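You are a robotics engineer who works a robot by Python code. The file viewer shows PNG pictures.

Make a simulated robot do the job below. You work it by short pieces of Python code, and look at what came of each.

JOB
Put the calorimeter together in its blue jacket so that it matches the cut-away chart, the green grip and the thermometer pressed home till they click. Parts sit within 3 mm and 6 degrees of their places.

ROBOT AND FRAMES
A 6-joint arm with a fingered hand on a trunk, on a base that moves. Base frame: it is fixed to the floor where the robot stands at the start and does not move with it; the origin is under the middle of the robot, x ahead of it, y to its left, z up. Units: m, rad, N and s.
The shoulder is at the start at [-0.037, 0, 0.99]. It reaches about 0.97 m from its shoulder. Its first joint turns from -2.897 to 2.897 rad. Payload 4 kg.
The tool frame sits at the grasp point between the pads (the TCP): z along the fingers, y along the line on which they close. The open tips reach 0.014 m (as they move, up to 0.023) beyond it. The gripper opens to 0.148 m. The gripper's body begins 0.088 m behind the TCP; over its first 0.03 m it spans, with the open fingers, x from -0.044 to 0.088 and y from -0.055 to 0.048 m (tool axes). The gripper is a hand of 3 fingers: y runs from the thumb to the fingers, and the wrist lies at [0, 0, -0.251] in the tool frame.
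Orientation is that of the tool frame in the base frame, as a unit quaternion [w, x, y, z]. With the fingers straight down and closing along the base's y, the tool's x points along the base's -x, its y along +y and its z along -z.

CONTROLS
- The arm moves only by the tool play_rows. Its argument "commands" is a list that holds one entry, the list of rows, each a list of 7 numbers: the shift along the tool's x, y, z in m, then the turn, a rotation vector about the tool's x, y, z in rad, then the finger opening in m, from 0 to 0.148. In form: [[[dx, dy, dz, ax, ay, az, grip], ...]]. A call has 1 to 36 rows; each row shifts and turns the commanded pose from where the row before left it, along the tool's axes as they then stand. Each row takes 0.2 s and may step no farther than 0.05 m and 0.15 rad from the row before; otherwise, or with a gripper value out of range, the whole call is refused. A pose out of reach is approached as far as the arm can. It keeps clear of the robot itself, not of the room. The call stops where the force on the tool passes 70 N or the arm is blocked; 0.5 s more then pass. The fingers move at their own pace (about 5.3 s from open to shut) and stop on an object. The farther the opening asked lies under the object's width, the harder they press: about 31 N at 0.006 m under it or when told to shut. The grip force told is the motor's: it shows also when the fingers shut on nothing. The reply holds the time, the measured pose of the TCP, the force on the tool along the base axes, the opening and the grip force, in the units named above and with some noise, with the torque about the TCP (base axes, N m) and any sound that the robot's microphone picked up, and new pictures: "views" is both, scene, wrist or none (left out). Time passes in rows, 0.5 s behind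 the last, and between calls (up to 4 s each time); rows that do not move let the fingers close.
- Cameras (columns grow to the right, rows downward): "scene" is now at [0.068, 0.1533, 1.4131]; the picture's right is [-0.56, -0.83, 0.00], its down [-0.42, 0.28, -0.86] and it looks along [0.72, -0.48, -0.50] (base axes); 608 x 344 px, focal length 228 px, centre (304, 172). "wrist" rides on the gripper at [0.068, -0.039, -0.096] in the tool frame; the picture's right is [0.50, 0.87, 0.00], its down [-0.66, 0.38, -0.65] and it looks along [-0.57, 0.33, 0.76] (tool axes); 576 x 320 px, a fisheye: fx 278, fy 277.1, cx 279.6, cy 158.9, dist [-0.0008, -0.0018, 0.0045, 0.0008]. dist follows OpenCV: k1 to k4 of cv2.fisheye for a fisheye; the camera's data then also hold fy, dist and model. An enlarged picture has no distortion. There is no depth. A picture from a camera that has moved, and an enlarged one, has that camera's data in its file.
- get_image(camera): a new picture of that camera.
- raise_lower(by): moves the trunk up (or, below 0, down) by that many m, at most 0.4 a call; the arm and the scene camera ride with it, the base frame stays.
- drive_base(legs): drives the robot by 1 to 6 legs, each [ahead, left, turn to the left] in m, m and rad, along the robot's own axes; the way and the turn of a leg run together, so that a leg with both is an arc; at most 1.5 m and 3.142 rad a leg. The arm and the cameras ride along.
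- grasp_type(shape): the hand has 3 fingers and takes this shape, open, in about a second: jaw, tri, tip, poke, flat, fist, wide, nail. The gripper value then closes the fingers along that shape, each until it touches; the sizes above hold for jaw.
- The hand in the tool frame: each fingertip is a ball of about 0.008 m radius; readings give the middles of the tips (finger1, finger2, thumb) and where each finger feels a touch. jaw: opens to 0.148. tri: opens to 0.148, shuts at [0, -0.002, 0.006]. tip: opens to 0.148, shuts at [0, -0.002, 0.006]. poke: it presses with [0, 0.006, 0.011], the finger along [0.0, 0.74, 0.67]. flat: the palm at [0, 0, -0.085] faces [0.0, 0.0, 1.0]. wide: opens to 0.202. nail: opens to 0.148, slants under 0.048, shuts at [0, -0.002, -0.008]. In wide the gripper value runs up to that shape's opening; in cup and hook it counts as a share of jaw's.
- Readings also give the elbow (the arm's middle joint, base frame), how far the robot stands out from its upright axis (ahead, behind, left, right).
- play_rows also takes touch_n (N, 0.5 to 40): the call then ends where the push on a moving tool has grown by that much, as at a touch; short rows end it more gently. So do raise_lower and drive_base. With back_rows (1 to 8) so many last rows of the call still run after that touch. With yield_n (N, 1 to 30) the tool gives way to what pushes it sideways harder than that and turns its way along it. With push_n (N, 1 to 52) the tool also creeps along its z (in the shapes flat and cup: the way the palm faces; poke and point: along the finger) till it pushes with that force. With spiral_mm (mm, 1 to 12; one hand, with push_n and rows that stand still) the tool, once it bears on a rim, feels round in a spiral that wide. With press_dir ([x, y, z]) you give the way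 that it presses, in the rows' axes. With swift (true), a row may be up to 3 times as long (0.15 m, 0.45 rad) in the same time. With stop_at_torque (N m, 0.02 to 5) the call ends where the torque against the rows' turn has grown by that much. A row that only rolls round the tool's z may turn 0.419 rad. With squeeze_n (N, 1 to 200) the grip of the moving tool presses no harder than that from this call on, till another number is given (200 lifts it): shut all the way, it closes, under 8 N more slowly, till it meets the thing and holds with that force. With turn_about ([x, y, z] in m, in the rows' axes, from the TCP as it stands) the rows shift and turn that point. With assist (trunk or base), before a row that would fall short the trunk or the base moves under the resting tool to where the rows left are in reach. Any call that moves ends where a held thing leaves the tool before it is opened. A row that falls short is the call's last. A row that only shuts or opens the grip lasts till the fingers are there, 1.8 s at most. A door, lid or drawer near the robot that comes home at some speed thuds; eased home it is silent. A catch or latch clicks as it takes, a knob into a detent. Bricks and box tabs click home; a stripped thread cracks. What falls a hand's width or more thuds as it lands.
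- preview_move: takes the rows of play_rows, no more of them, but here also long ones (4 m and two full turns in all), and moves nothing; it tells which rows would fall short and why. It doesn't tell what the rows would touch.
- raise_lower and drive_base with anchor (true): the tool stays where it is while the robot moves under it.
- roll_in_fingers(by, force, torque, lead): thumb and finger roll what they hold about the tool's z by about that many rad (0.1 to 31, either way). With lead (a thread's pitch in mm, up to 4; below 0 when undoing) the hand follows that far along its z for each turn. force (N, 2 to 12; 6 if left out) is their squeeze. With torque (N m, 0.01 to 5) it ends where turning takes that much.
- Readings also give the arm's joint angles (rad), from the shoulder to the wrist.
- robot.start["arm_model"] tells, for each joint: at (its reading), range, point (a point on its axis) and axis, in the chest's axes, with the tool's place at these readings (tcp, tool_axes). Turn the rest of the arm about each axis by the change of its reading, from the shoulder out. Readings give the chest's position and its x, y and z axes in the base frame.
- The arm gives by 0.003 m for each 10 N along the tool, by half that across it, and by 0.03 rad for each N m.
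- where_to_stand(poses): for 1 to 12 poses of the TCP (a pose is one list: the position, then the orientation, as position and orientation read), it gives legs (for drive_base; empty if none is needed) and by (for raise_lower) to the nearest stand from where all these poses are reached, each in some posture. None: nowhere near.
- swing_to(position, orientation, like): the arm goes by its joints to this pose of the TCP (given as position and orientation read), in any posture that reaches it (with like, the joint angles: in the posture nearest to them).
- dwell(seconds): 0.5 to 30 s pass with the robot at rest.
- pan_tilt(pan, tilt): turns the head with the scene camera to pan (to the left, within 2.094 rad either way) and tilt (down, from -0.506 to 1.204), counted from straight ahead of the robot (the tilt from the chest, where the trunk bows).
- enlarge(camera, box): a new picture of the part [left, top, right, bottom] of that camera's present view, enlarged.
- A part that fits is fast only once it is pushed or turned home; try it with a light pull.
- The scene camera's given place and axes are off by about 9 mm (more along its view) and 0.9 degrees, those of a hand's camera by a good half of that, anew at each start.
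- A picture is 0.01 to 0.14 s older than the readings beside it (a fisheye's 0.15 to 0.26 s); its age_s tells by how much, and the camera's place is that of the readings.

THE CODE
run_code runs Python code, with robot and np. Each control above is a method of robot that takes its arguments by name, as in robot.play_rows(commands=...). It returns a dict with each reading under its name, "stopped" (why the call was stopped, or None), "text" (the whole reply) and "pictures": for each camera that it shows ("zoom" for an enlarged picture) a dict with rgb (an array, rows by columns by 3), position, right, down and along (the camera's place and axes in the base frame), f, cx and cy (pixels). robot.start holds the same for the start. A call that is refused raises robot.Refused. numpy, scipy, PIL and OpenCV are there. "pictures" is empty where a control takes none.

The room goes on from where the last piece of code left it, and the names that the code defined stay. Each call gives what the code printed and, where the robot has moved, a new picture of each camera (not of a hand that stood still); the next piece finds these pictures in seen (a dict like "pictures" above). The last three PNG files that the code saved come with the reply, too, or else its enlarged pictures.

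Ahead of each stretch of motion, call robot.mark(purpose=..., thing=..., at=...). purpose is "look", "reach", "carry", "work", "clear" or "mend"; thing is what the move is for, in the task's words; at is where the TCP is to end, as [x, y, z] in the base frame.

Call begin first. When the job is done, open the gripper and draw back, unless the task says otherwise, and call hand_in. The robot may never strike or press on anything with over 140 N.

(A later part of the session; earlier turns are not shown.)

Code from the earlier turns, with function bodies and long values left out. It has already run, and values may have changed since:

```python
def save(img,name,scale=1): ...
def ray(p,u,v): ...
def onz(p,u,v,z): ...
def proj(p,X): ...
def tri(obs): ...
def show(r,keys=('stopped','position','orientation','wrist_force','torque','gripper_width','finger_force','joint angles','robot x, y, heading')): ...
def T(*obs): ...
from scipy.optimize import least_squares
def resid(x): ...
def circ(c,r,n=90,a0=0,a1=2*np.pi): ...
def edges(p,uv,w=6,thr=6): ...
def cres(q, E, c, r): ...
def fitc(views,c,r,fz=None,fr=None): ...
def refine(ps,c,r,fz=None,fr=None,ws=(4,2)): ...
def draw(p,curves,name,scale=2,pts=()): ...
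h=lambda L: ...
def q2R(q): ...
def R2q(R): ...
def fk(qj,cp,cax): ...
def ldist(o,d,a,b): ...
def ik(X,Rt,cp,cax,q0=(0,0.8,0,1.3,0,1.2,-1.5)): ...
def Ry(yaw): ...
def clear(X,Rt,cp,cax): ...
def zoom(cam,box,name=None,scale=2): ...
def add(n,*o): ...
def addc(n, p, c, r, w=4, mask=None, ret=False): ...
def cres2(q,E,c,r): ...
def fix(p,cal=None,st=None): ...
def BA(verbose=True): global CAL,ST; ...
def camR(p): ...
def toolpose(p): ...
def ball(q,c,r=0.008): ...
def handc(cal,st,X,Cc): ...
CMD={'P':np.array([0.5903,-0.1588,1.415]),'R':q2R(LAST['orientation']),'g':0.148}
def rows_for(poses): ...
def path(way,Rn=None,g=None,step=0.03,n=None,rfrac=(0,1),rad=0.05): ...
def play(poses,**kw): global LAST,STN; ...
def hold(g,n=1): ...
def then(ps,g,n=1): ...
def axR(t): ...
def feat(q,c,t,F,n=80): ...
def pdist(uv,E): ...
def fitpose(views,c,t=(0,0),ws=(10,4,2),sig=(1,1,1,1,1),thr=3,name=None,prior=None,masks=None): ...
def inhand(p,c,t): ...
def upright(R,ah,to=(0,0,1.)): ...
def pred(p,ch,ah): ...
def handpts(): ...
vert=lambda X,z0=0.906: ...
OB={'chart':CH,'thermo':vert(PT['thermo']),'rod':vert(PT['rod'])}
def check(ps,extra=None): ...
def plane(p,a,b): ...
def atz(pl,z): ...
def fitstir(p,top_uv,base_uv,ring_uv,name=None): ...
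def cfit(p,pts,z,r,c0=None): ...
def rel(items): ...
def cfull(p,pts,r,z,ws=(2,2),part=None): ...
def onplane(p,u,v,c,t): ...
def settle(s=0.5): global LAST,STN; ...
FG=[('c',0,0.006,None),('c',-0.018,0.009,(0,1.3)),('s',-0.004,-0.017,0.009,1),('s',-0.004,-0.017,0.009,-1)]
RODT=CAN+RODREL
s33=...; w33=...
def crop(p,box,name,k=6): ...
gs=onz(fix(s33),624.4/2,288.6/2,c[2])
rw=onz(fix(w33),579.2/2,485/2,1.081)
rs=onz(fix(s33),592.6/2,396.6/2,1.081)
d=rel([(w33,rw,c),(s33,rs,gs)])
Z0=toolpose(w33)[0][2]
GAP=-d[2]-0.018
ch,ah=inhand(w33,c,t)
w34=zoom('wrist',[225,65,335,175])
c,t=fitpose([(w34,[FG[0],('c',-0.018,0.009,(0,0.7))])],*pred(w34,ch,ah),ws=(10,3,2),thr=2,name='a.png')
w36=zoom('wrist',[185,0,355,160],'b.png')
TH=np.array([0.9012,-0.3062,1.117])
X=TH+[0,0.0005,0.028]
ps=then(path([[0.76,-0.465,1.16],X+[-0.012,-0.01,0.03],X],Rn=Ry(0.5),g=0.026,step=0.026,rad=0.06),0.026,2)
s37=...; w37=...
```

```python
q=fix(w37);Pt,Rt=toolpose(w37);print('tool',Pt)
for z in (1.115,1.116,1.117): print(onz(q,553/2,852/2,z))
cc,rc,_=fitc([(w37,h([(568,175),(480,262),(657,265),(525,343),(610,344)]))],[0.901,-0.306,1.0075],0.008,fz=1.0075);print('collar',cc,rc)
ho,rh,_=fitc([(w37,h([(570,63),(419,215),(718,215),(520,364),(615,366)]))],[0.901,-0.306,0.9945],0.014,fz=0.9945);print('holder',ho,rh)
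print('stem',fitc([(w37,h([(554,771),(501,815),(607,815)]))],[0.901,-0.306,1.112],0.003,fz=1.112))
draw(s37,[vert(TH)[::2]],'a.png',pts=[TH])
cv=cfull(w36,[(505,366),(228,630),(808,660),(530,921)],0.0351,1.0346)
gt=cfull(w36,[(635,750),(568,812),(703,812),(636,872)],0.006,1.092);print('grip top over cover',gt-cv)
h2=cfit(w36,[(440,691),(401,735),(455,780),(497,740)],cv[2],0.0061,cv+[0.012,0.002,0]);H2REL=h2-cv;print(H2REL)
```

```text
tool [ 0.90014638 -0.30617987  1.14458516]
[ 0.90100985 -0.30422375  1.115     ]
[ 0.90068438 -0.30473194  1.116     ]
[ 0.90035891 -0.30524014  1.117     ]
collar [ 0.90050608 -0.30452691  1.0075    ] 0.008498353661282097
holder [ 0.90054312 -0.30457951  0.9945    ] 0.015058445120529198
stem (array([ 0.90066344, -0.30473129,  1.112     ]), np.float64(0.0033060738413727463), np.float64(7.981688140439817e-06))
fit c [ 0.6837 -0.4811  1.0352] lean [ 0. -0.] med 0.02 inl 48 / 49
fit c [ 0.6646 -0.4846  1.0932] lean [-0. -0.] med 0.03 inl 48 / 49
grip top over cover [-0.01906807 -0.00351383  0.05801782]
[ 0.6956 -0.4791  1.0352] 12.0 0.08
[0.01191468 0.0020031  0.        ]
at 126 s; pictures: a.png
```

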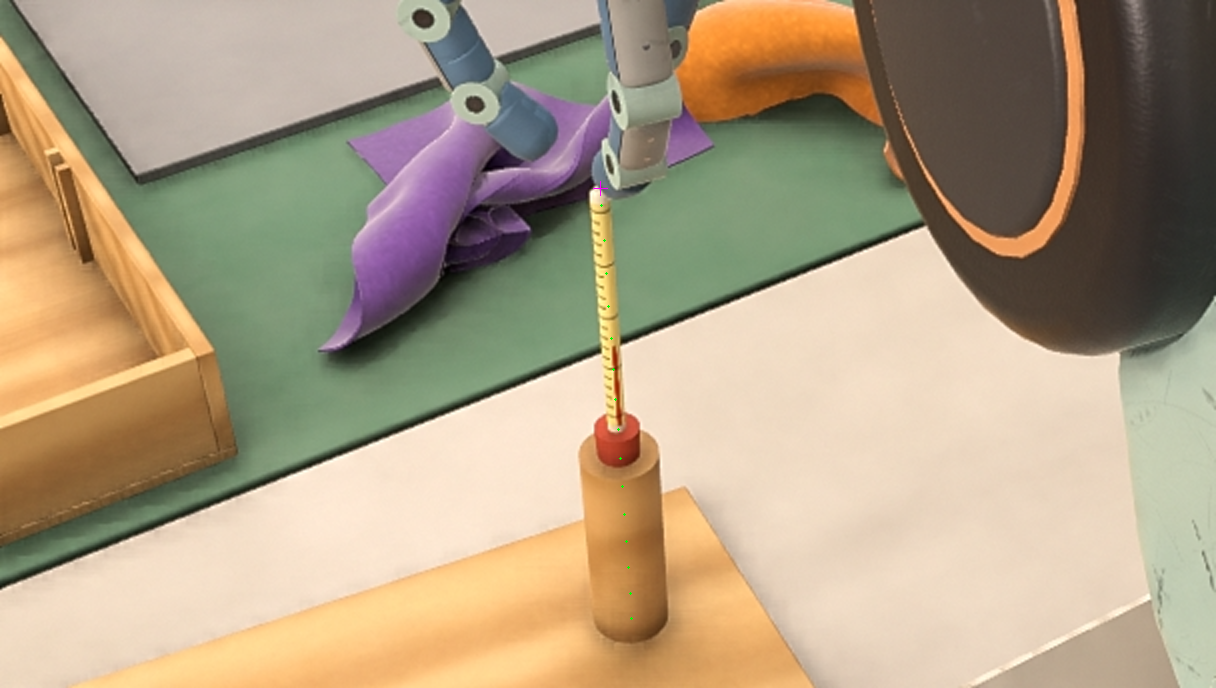

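```python
X=CMD['P']+[0.0005,0.0015,0];X[2]=1.076
robot.mark(purpose='reach',thing='thermometer',at=X.tolist())
ps=path([X+[0,0,0.05],X],step=0.012,rad=0.005);ps=[(a,b,0.026 if i<3 else 0.0125) for i,(a,b,g) in enumerate(ps)]
r=play(then(ps,0.0125,1),squeeze_n=5)
w38=zoom('wrist',[190,40,370,260],'a.png')
Pt,Rt=toolpose(w38)
c,t=fitpose([(w38,[('c',0,0.0085,(0,2.0)),('c',-0.013,0.015,(0,2.0))])],[0.9006,-0.3047,1.0075],ws=(8,4,2),sig=(1,1,1e-4,1e-5,1e-5),name='a.png');print(c-Pt)
if np.hypot(*(c-Pt)[:2])<0.0012:
    r=play(hold(0.005,2),squeeze_n=5)
    w39=zoom('wrist',[190,40,370,260],'b.png')
```

```text
t: 127.5 | position: [0.901, -0.3046, 1.0753] | orientation: [-0.001, -0.247, 0.969, -0.002] | wrist_force: [-0.2, 0.2, -0.1] | torque: [-0.01, 0.02, -0.02] | gripper_width: 0.011 | finger_force: 0.1 | fingertips: [[0.0111, 0.0071, 0.0059], [-0.0111, 0.007, 0.0058], [-0.0007, -0.0138, 0.005]] | joint angles: [0.035, 0.752, 0.0, 1.018, 0.0, 1.292, -2.107] | joints allow a turn about the tool's z of: [5.061, -0.873] | robot x, y, heading: [0.2623, -0.281, 0.005] | chest position: [0.2277, -0.2809, 1.165] | chest axes: [[0.9966, -0.0008, -0.0826], [0.0008, 1.0, 0.0], [0.0826, -0.0001, 0.9966]]
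  off cmd mm [-0.7 -0.4 -0.7] rad [-0.0044  0.0009 -0.0008]
fit c [ 0.9019 -0.3042  1.0075] lean [0. 0.] med 0.42 inl 101 / 108
[ 0.00033855  0.00020751 -0.06738881]
t: 128.6 | position: [0.901, -0.3046, 1.0752] | orientation: [-0.001, -0.247, 0.969, -0.002] | wrist_force: [0.6, -0.2, 0.6] | mean force: [0.03, -0.04, 0.12] | torque: [0.01, 0.02, 0.03] | gripper_width: 0.0097 | finger_force: 4.8 | fingertips: [[0.0071, 0.0036, 0.0045], [-0.0079, 0.0049, 0.0039], [-0.0004, -0.01, 0.005]] | touch: [[0.0018, 0.0008, 0.0043], [-0.0034, 0.0009, 0.0047], [0.0001, -0.0045, 0.0052]] | joint angles: [0.035, 0.752, 0.0, 1.018, 0.0, 1.292, -2.107] | joints allow a turn about the tool's z of: [5.061, -0.873] | robot x, y, heading: [0.2623, -0.281, 0.005] | chest position: [0.2277, -0.2809, 1.165] | chest axes: [[0.9966, -0.0008, -0.0827], [0.0008, 1.0, 0.0], [0.0827, -0.0001, 0.9966]]
  off cmd mm [-0.7 -0.4 -0.8] rad [-0.0044  0.0009 -0.0008]
at 129 s; pictures: scene, wrist, a.png, b.png
```

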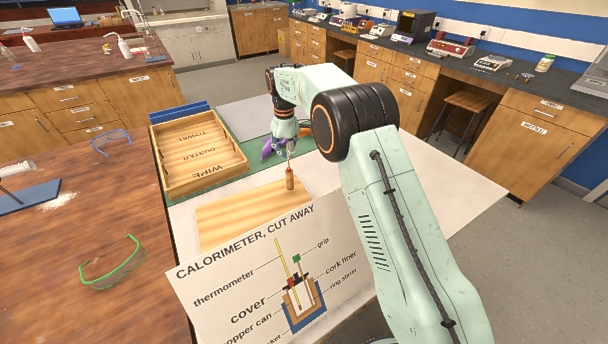

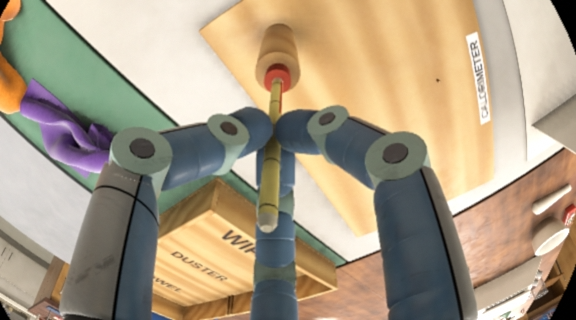

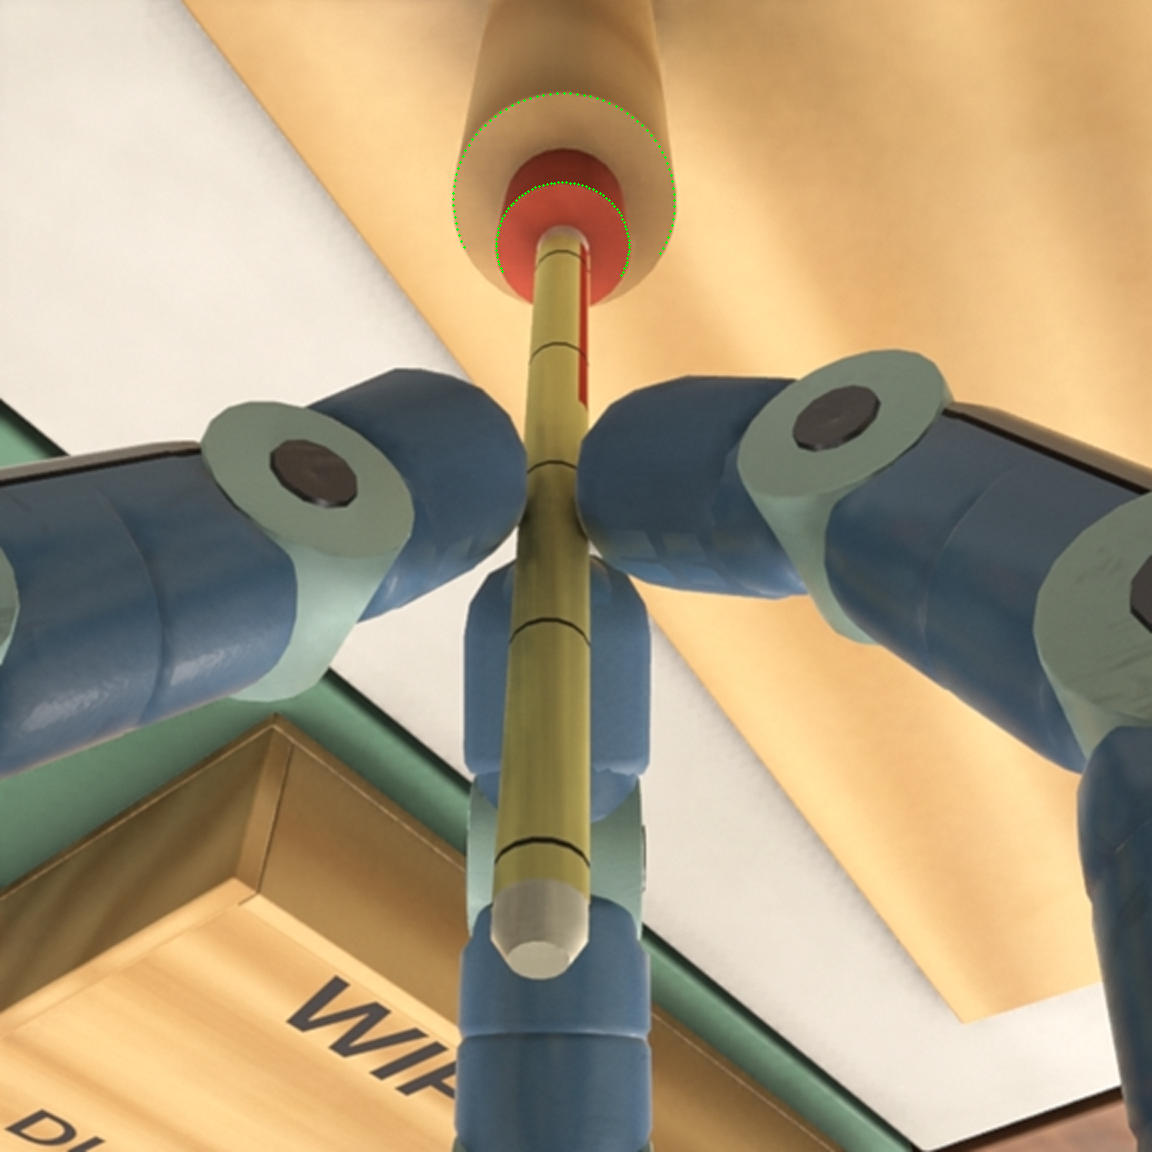

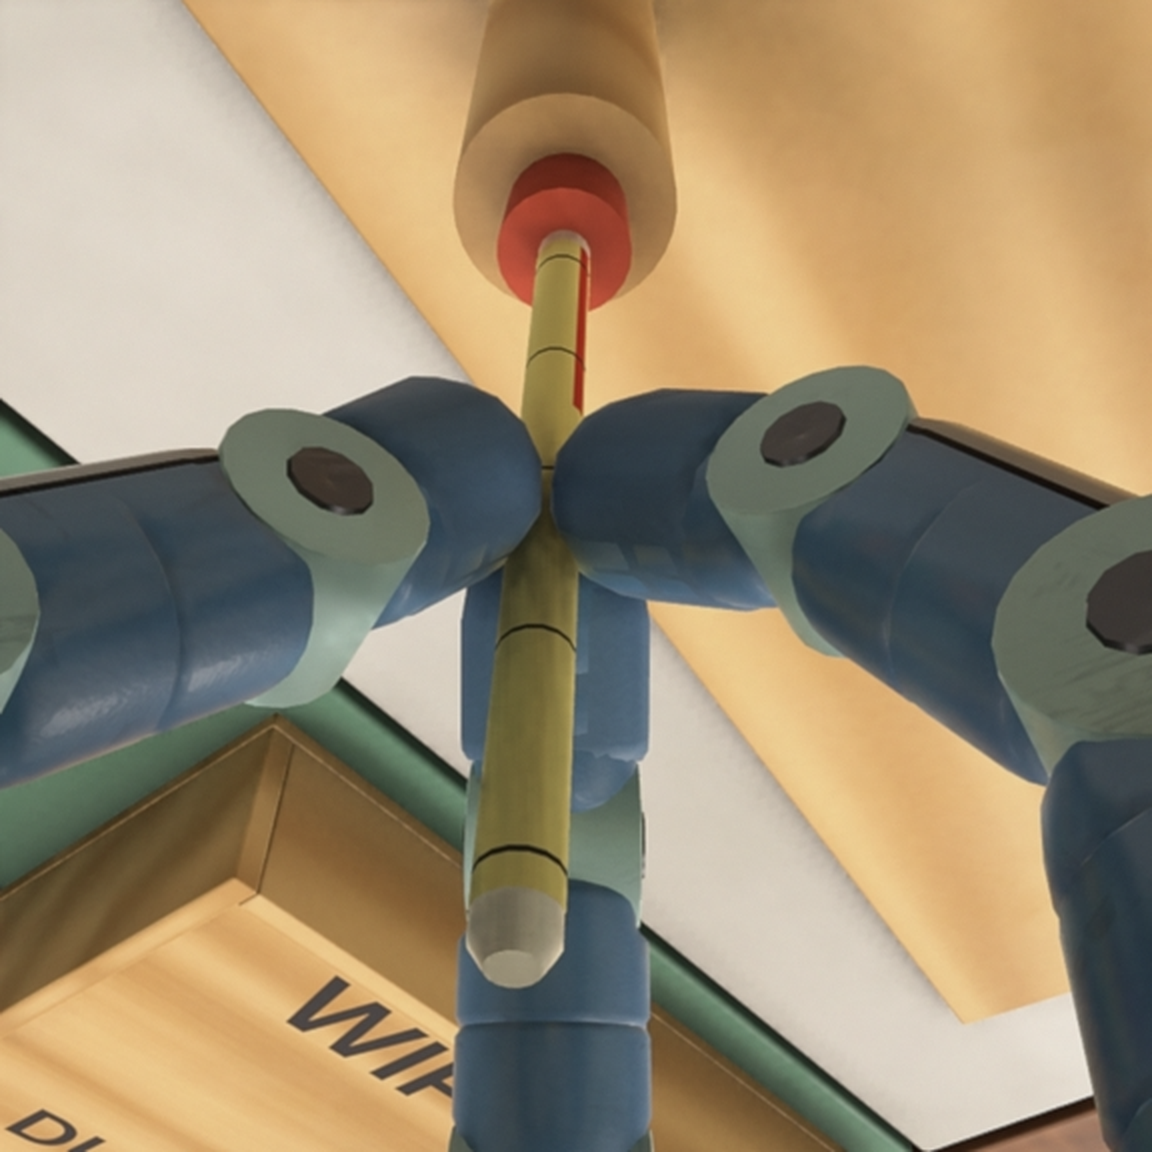

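```python
HOLE=np.array([0.6838,-0.4808,1.035])+H2REL
X=CMD['P'].copy()
robot.mark(purpose='carry',thing='thermometer',at=[float(HOLE[0]),float(HOLE[1]),1.215])
ps=[(np.array([X[0]-0.0006,X[1]+0.0004,z]),CMD['R'],CMD['g']) for z in np.r_[1.079,np.arange(1.083,1.18,0.005),1.180,1.180]]
r=play(ps,touch_n=4)
w40=zoom('wrist',[190,25,370,245],'a.png');w40b=zoom('wrist',[245,20,320,110],'b.png');s40=zoom('scene',[258,110,318,180],'c.png')
```

```text
t: 133.4 | position: [0.9008, -0.3039, 1.1797] | orientation: [-0.001, -0.247, 0.969, -0.002] | wrist_force: [-0.7, -0.4, -0.5] | torque: [0.03, 0.01, -0.01] | gripper_width: 0.0096 | finger_force: 5.0 | fingertips: [[0.0071, 0.0036, 0.0045], [-0.0079, 0.0049, 0.0039], [-0.0004, -0.01, 0.005]] | touch: [[0.0017, 0.0016, 0.0043], [-0.0031, 0.0015, 0.0039], [-0.0007, -0.0041, 0.0037]] | joint angles: [0.035, 0.737, 0.0, 0.742, 0.0, 1.581, -2.107] | joints allow a turn about the tool's z of: [5.061, -0.873] | robot x, y, heading: [0.2623, -0.281, 0.005] | chest position: [0.2277, -0.281, 1.165] | chest axes: [[0.9966, -0.0008, -0.0827], [0.0008, 1.0, 0.0], [0.0827, -0.0001, 0.9966]]
  off cmd mm [-0.3 -0.1 -0.3] rad [-0.0044  0.0009 -0.0008]
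at 133 s; pictures: scene, wrist, a.png, b.png, c.png
```

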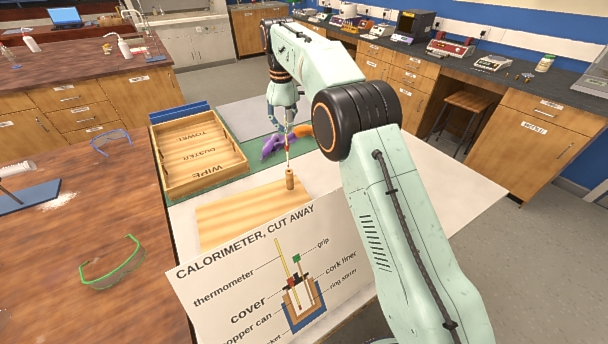

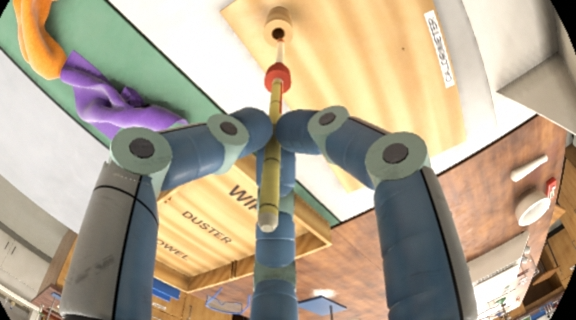

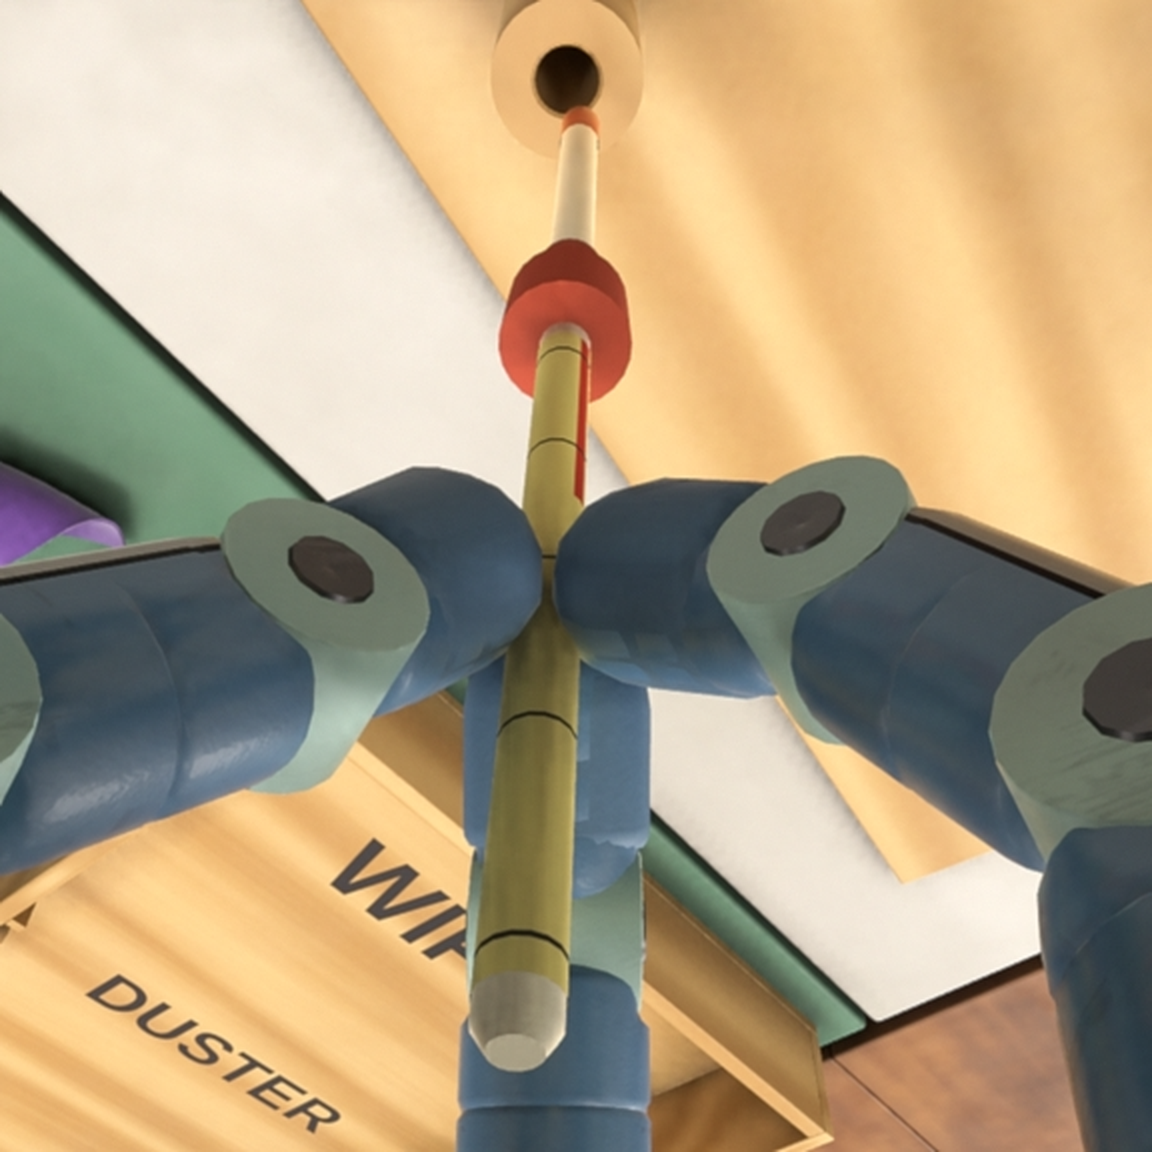

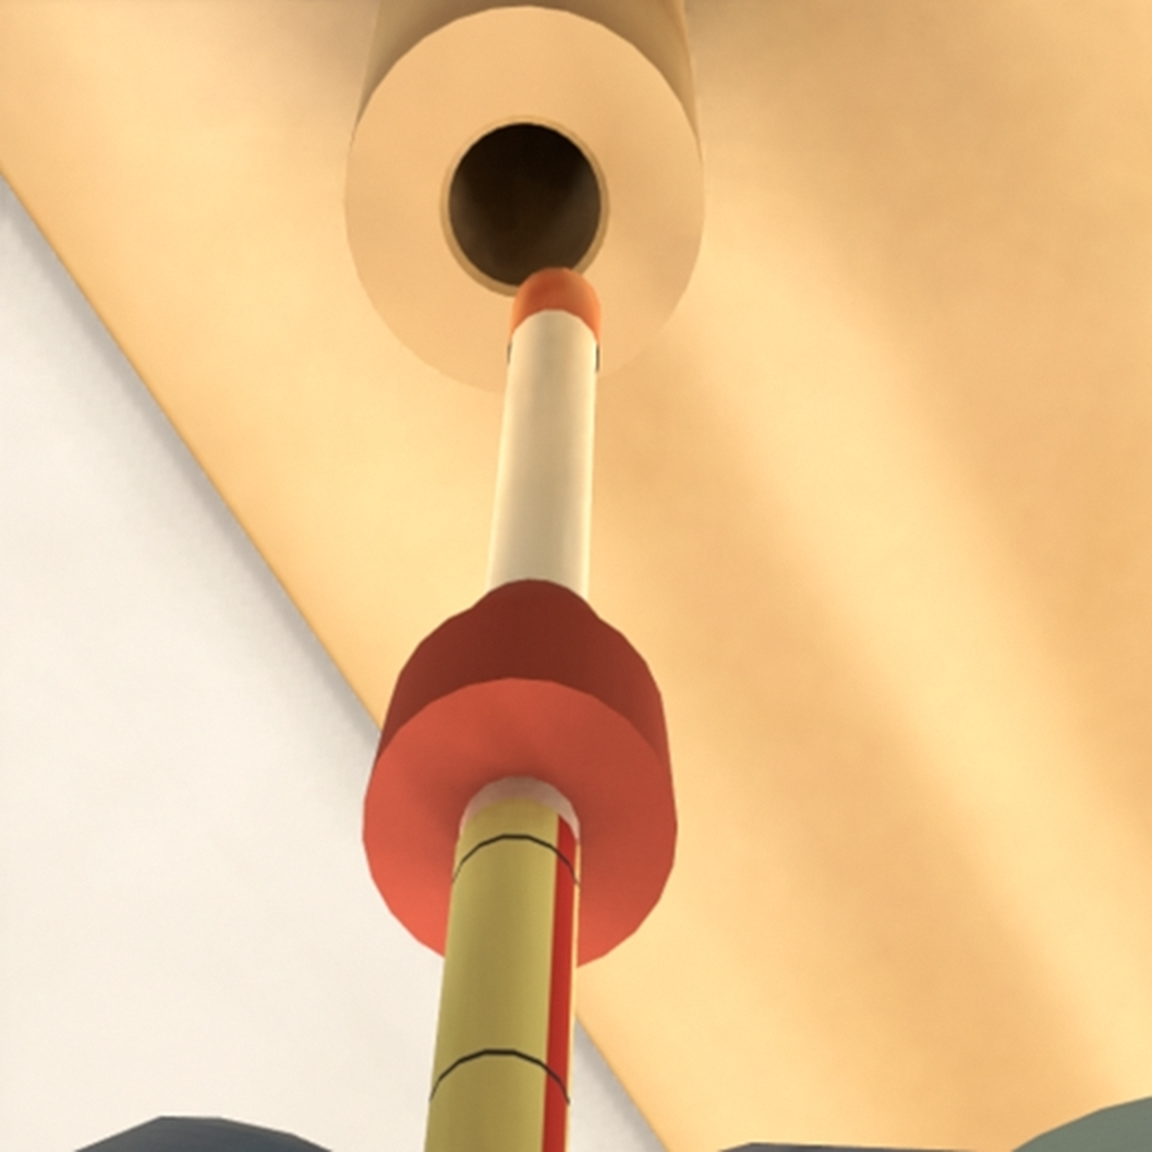

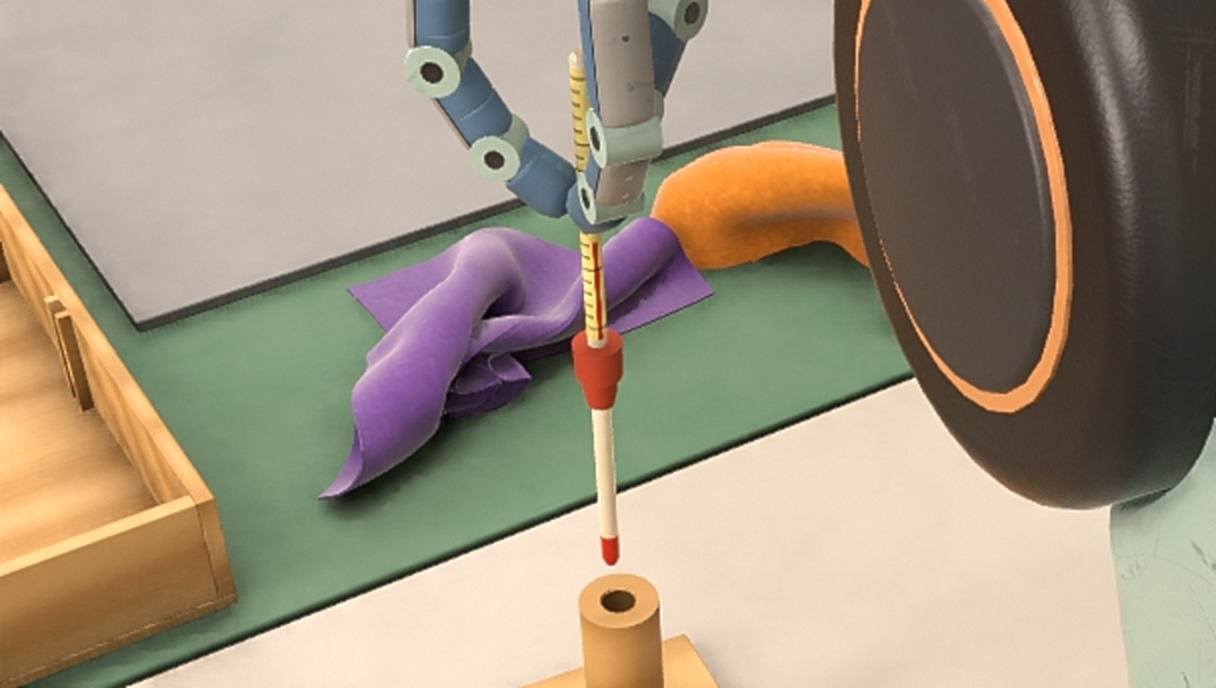

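```python
def fitth(pa,top_uv,pb,collar_uv,bulb_uv=None,name=None):
    qa,qb=fix(pa),fix(pb);Pt,Rt=toolpose(pa);x=np.r_[Pt+[0,0,-0.067],0,0];E=h(collar_uv);F=('c',0,0.0085,(0,2.5))
    for it in range(2):
        def f(x):
            a=axR(x[3:])[:,2];g=Rt.T@(x[:3]+a*(Pt[2]-0.0045-x[2])-Pt)
            o=[pdist(proj(qb,feat(qb,x[:3],x[3:],('c',0,0.0085,None),600)),E)*(0.25 if it else 1),(proj(qa,x[:3]+a*0.1085)-np.array(top_uv)/2)/1.0,(g[:2]-[-0.0006,-0.0006])/0.0005]
            if bulb_uv: o.append(pdist(proj(qb,feat(qb,x[:3],x[3:],('c',-0.0842,0.0033,None),600)),h(bulb_uv))/2)
            return np.concatenate(o)
        s=least_squares(f,x,x_scale=0.001,loss='soft_l1');x=s.x
        E=edges(pb,proj(qb,feat(qb,x[:3],x[3:],F,60)),3,3)
    print('collar',x[:3].round(4),'lean',x[3:].round(4),'res',s.fun[-7:].round(1),'rel tcp',(x[:3]-Pt).round(4))
    if name: draw(pb,[feat(qb,x[:3],x[3:],G_,40) for G_ in (F,('c',-0.0842,0.0033,(0,1.5)),('c',-0.013,0.0085,(0,1.5)))],name)
    return x[:3],x[3:]
c,t=fitth(w40,(514,1052),w40b,[(525,678),(363,825),(678,830),(440,952),(585,964)],[(555,310),(511,338),(599,340)])
ch,ah=inhand(w40,c,t);a=axR(t)[:,2]
draw(s40,[],'c.png',pts=[c,c+0.1085*a,c-0.098*a,[0.9006,-0.3047,0.9945]])
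Rn=upright(Ry(0.5),ah);X=HOLE+[0.0003,0.0008,0.098+0.014]-Rn@ch;print(X)
OB.pop('thermo')
ps=then(path([[0.87,-0.33,1.235],[0.74,-0.465,1.265],X+[0,0,0.035],X],Rn=Rn,rad=0.05,step=0.019,rfrac=(0.1,0.8)),CMD['g'],2)
if check(ps,np.array([[0,0,z,0.004] for z in (0.12,0.14,0.165)]))>0.015:
    r=play(ps)
    w41=zoom('wrist',[190,25,370,245],'a.png');w41b=zoom('wrist',[235,0,330,105],'b.png');s41=zoom('scene',[335,135,415,215],'c.png')
```

```text
collar [ 0.8998 -0.3056  1.1152] lean [ 0.0112 -0.016 ] res [ 0.   0.5 -0.5 -0.4 -0.5 -0.8 -1.1] rel tcp [ 0.0004  0.0007 -0.0661]
[ 0.69484399 -0.47763769  1.2130472 ]
clear {'chart': 0.105, 'rod': 0.028} rows 20 max step 0.024 0.002
t: 137.5 | position: [0.6941, -0.4773, 1.2138] | orientation: [0.005, -0.247, 0.969, -0.011] | wrist_force: [-0.4, 0.4, -0.6] | mean force: [-0.25, -0.54, -0.71] | torque: [-0.05, 0.02, -0.01] | gripper_width: 0.0093 | finger_force: 4.9 | fingertips: [[0.0071, 0.0037, 0.0048], [-0.0079, 0.0049, 0.0039], [-0.0004, -0.01, 0.005]] | touch: [[0.0022, 0.0002, 0.0053], [-0.0028, 0.0009, 0.004], [0.0005, -0.0046, 0.0051]] | joint angles: [0.438, 0.18, 0.0, 1.574, 0.024, 1.292, -2.515] | joints allow a turn about the tool's z of: [5.411, -0.349] | robot x, y, heading: [0.2623, -0.281, 0.005] | chest position: [0.2277, -0.2809, 1.165] | chest axes: [[0.9966, -0.0008, -0.0826], [0.0008, 1.0, 0.0], [0.0826, -0.0001, 0.9966]]
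  off cmd mm [-0.7  0.3  0.8] rad [-0.0007 -0.0045 -0.0008]
at 138 s; pictures: scene, wrist, a.png, b.png, c.png
```

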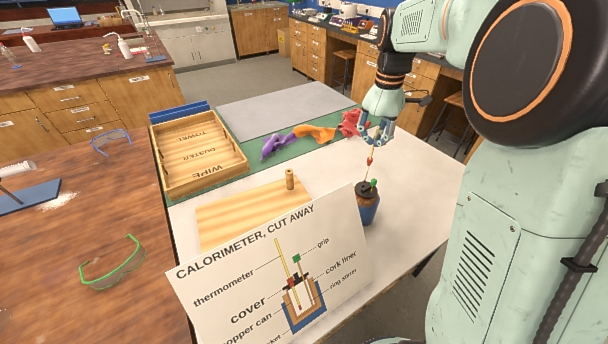

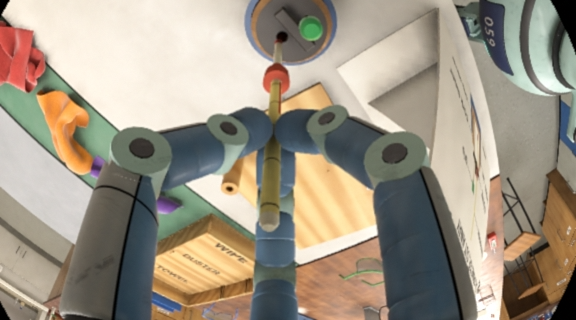

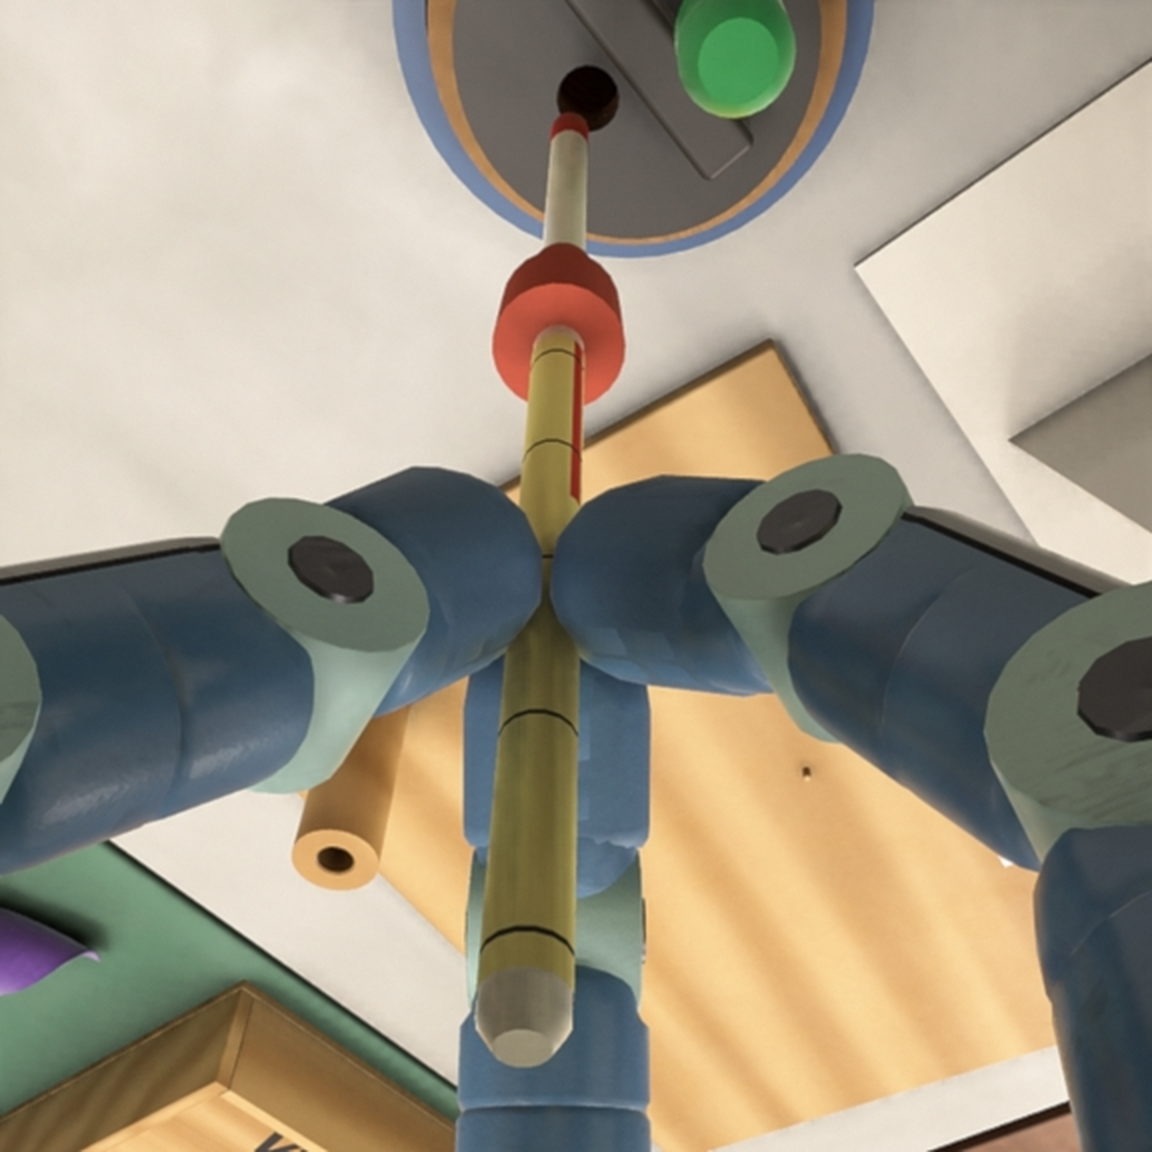

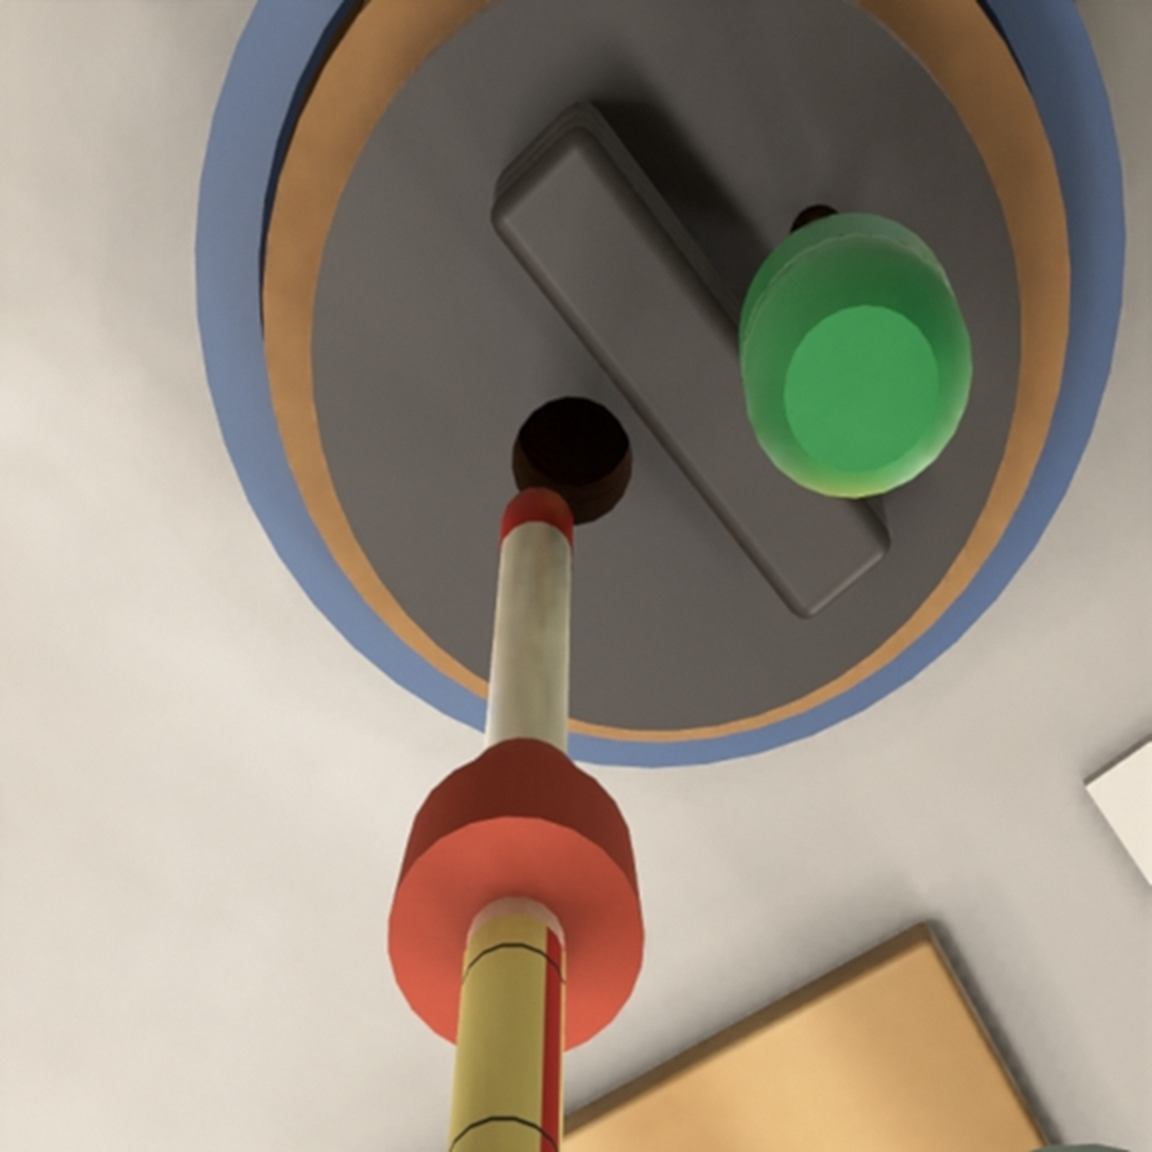

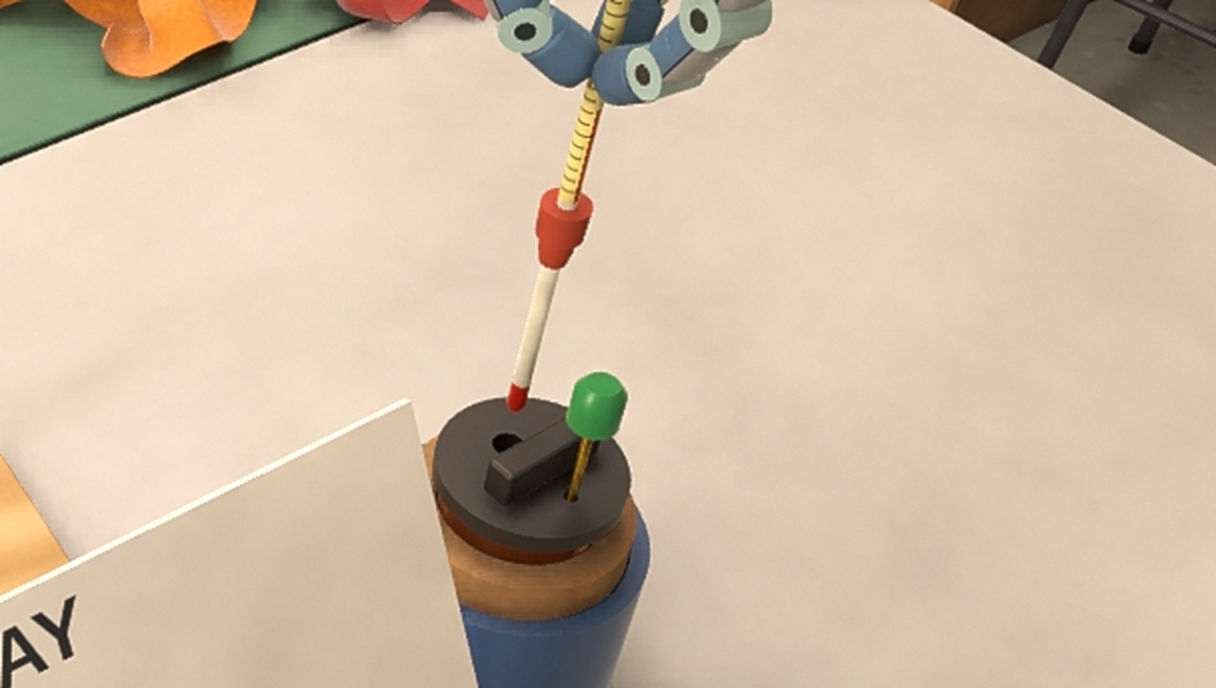

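```python
c,t=fitth(w41,(522,1048),w41b,[(520,817),(388,935),(645,938),(455,1044),(568,1049)],[(537,521),(501,545),(573,546)])
hw=cfit(w41b,[(570,396),(512,458),(633,462),(585,523)],1.035,0.0061,HOLE)
a=axR(t)[:,2];tip=c-0.098*a;print('hole-tip',((hw-tip)*1000).round(1),'hole-collar',((hw-c)*1000).round(1))
qs=fix(s41);hs=onz(qs,508/2,444/2,1.035)
print('scene: hole',hs,'bulb',onz(qs,516/2,403/2,tip[2]+0.003),'collar',onz(qs,566.5/2,204/2,c[2]))
print(toolpose(w41)[0],CMD['P'])
```

```text
collar [ 0.6974 -0.479   1.1473] lean [-0.0195  0.0021] res [ 0.   0.3 -0.5 -0.5 -0.4 -0.5 -0.9] rel tcp [ 0.0024 -0.0006 -0.0661]
[ 0.6961 -0.4788  1.035 ] 12.2 0.12
hole-tip [ -3.2   0.4 -14.3] hole-collar [  -1.3    0.2 -112.3]
scene: hole [ 0.69501011 -0.47880138  1.035     ] bulb [ 0.69841659 -0.48120966  1.0522787 ] collar [ 0.69683424 -0.48070474  1.1472598 ]
[ 0.69501434 -0.47839875  1.21337256] [ 0.69484399 -0.47763769  1.2130472 ]
at 138 s; pictures: none, as the robot has not moved
```

```python
ch,ah=inhand(w41,c,t);Pt,Rt=toolpose(w41)
dR=upright(Rt,ah)@Rt.T;Rn=dR@CMD['R'];d=hw-(Pt+dR@(c-Pt));print(d)
X=CMD['P']+[d[0],d[1]+0.0003,0]
robot.mark(purpose='carry',thing='thermometer',at=[float(X[0]),float(X[1]),1.134])
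ps=[(np.array([X[0],X[1],z]),Rn,CMD['g']) for z in np.r_[1.211,1.208,1.204,1.200,1.196,np.arange(1.191,1.137,-0.005),1.137,1.134,1.134]]
r=play(ps,touch_n=2.5)
w42=zoom('wrist',[190,25,370,245],'a.png');w42b=zoom('wrist',[235,20,330,120],'b.png');s42=zoom('scene',[338,155,398,211],'c.png')
```

```text
[-3.20990528e-05  5.94655269e-05 -1.12223833e-01]
t: 141.5 | position: [0.6966, -0.4779, 1.1332] | orientation: [-0.006, -0.248, 0.969, -0.01] | wrist_force: [-0.3, 0.2, -0.9] | torque: [0.01, -0.02, 0.0] | gripper_width: 0.0084 | finger_force: 5.2 | fingertips: [[0.0066, 0.0039, 0.0041], [-0.0079, 0.0049, 0.0039], [-0.0004, -0.01, 0.005]] | touch: [[0.002, 0.0, 0.0039], [-0.0028, 0.0005, 0.0036], [0.0002, -0.0054, 0.0047]] | joint angles: [0.428, 0.246, 0.0, 1.714, 0.016, 1.103, -2.505] | joints allow a turn about the tool's z of: [5.411, -0.349] | robot x, y, heading: [0.2623, -0.281, 0.005] | chest position: [0.2277, -0.281, 1.165] | chest axes: [[0.9966, -0.0008, -0.0827], [0.0008, 1.0, 0.0], [0.0827, -0.0001, 0.9966]]
  off cmd mm [ 1.8 -0.6 -0.8] rad [-0.0064 -0.0022  0.001 ]
at 142 s; pictures: scene, wrist, a.png, b.png, c.png
```

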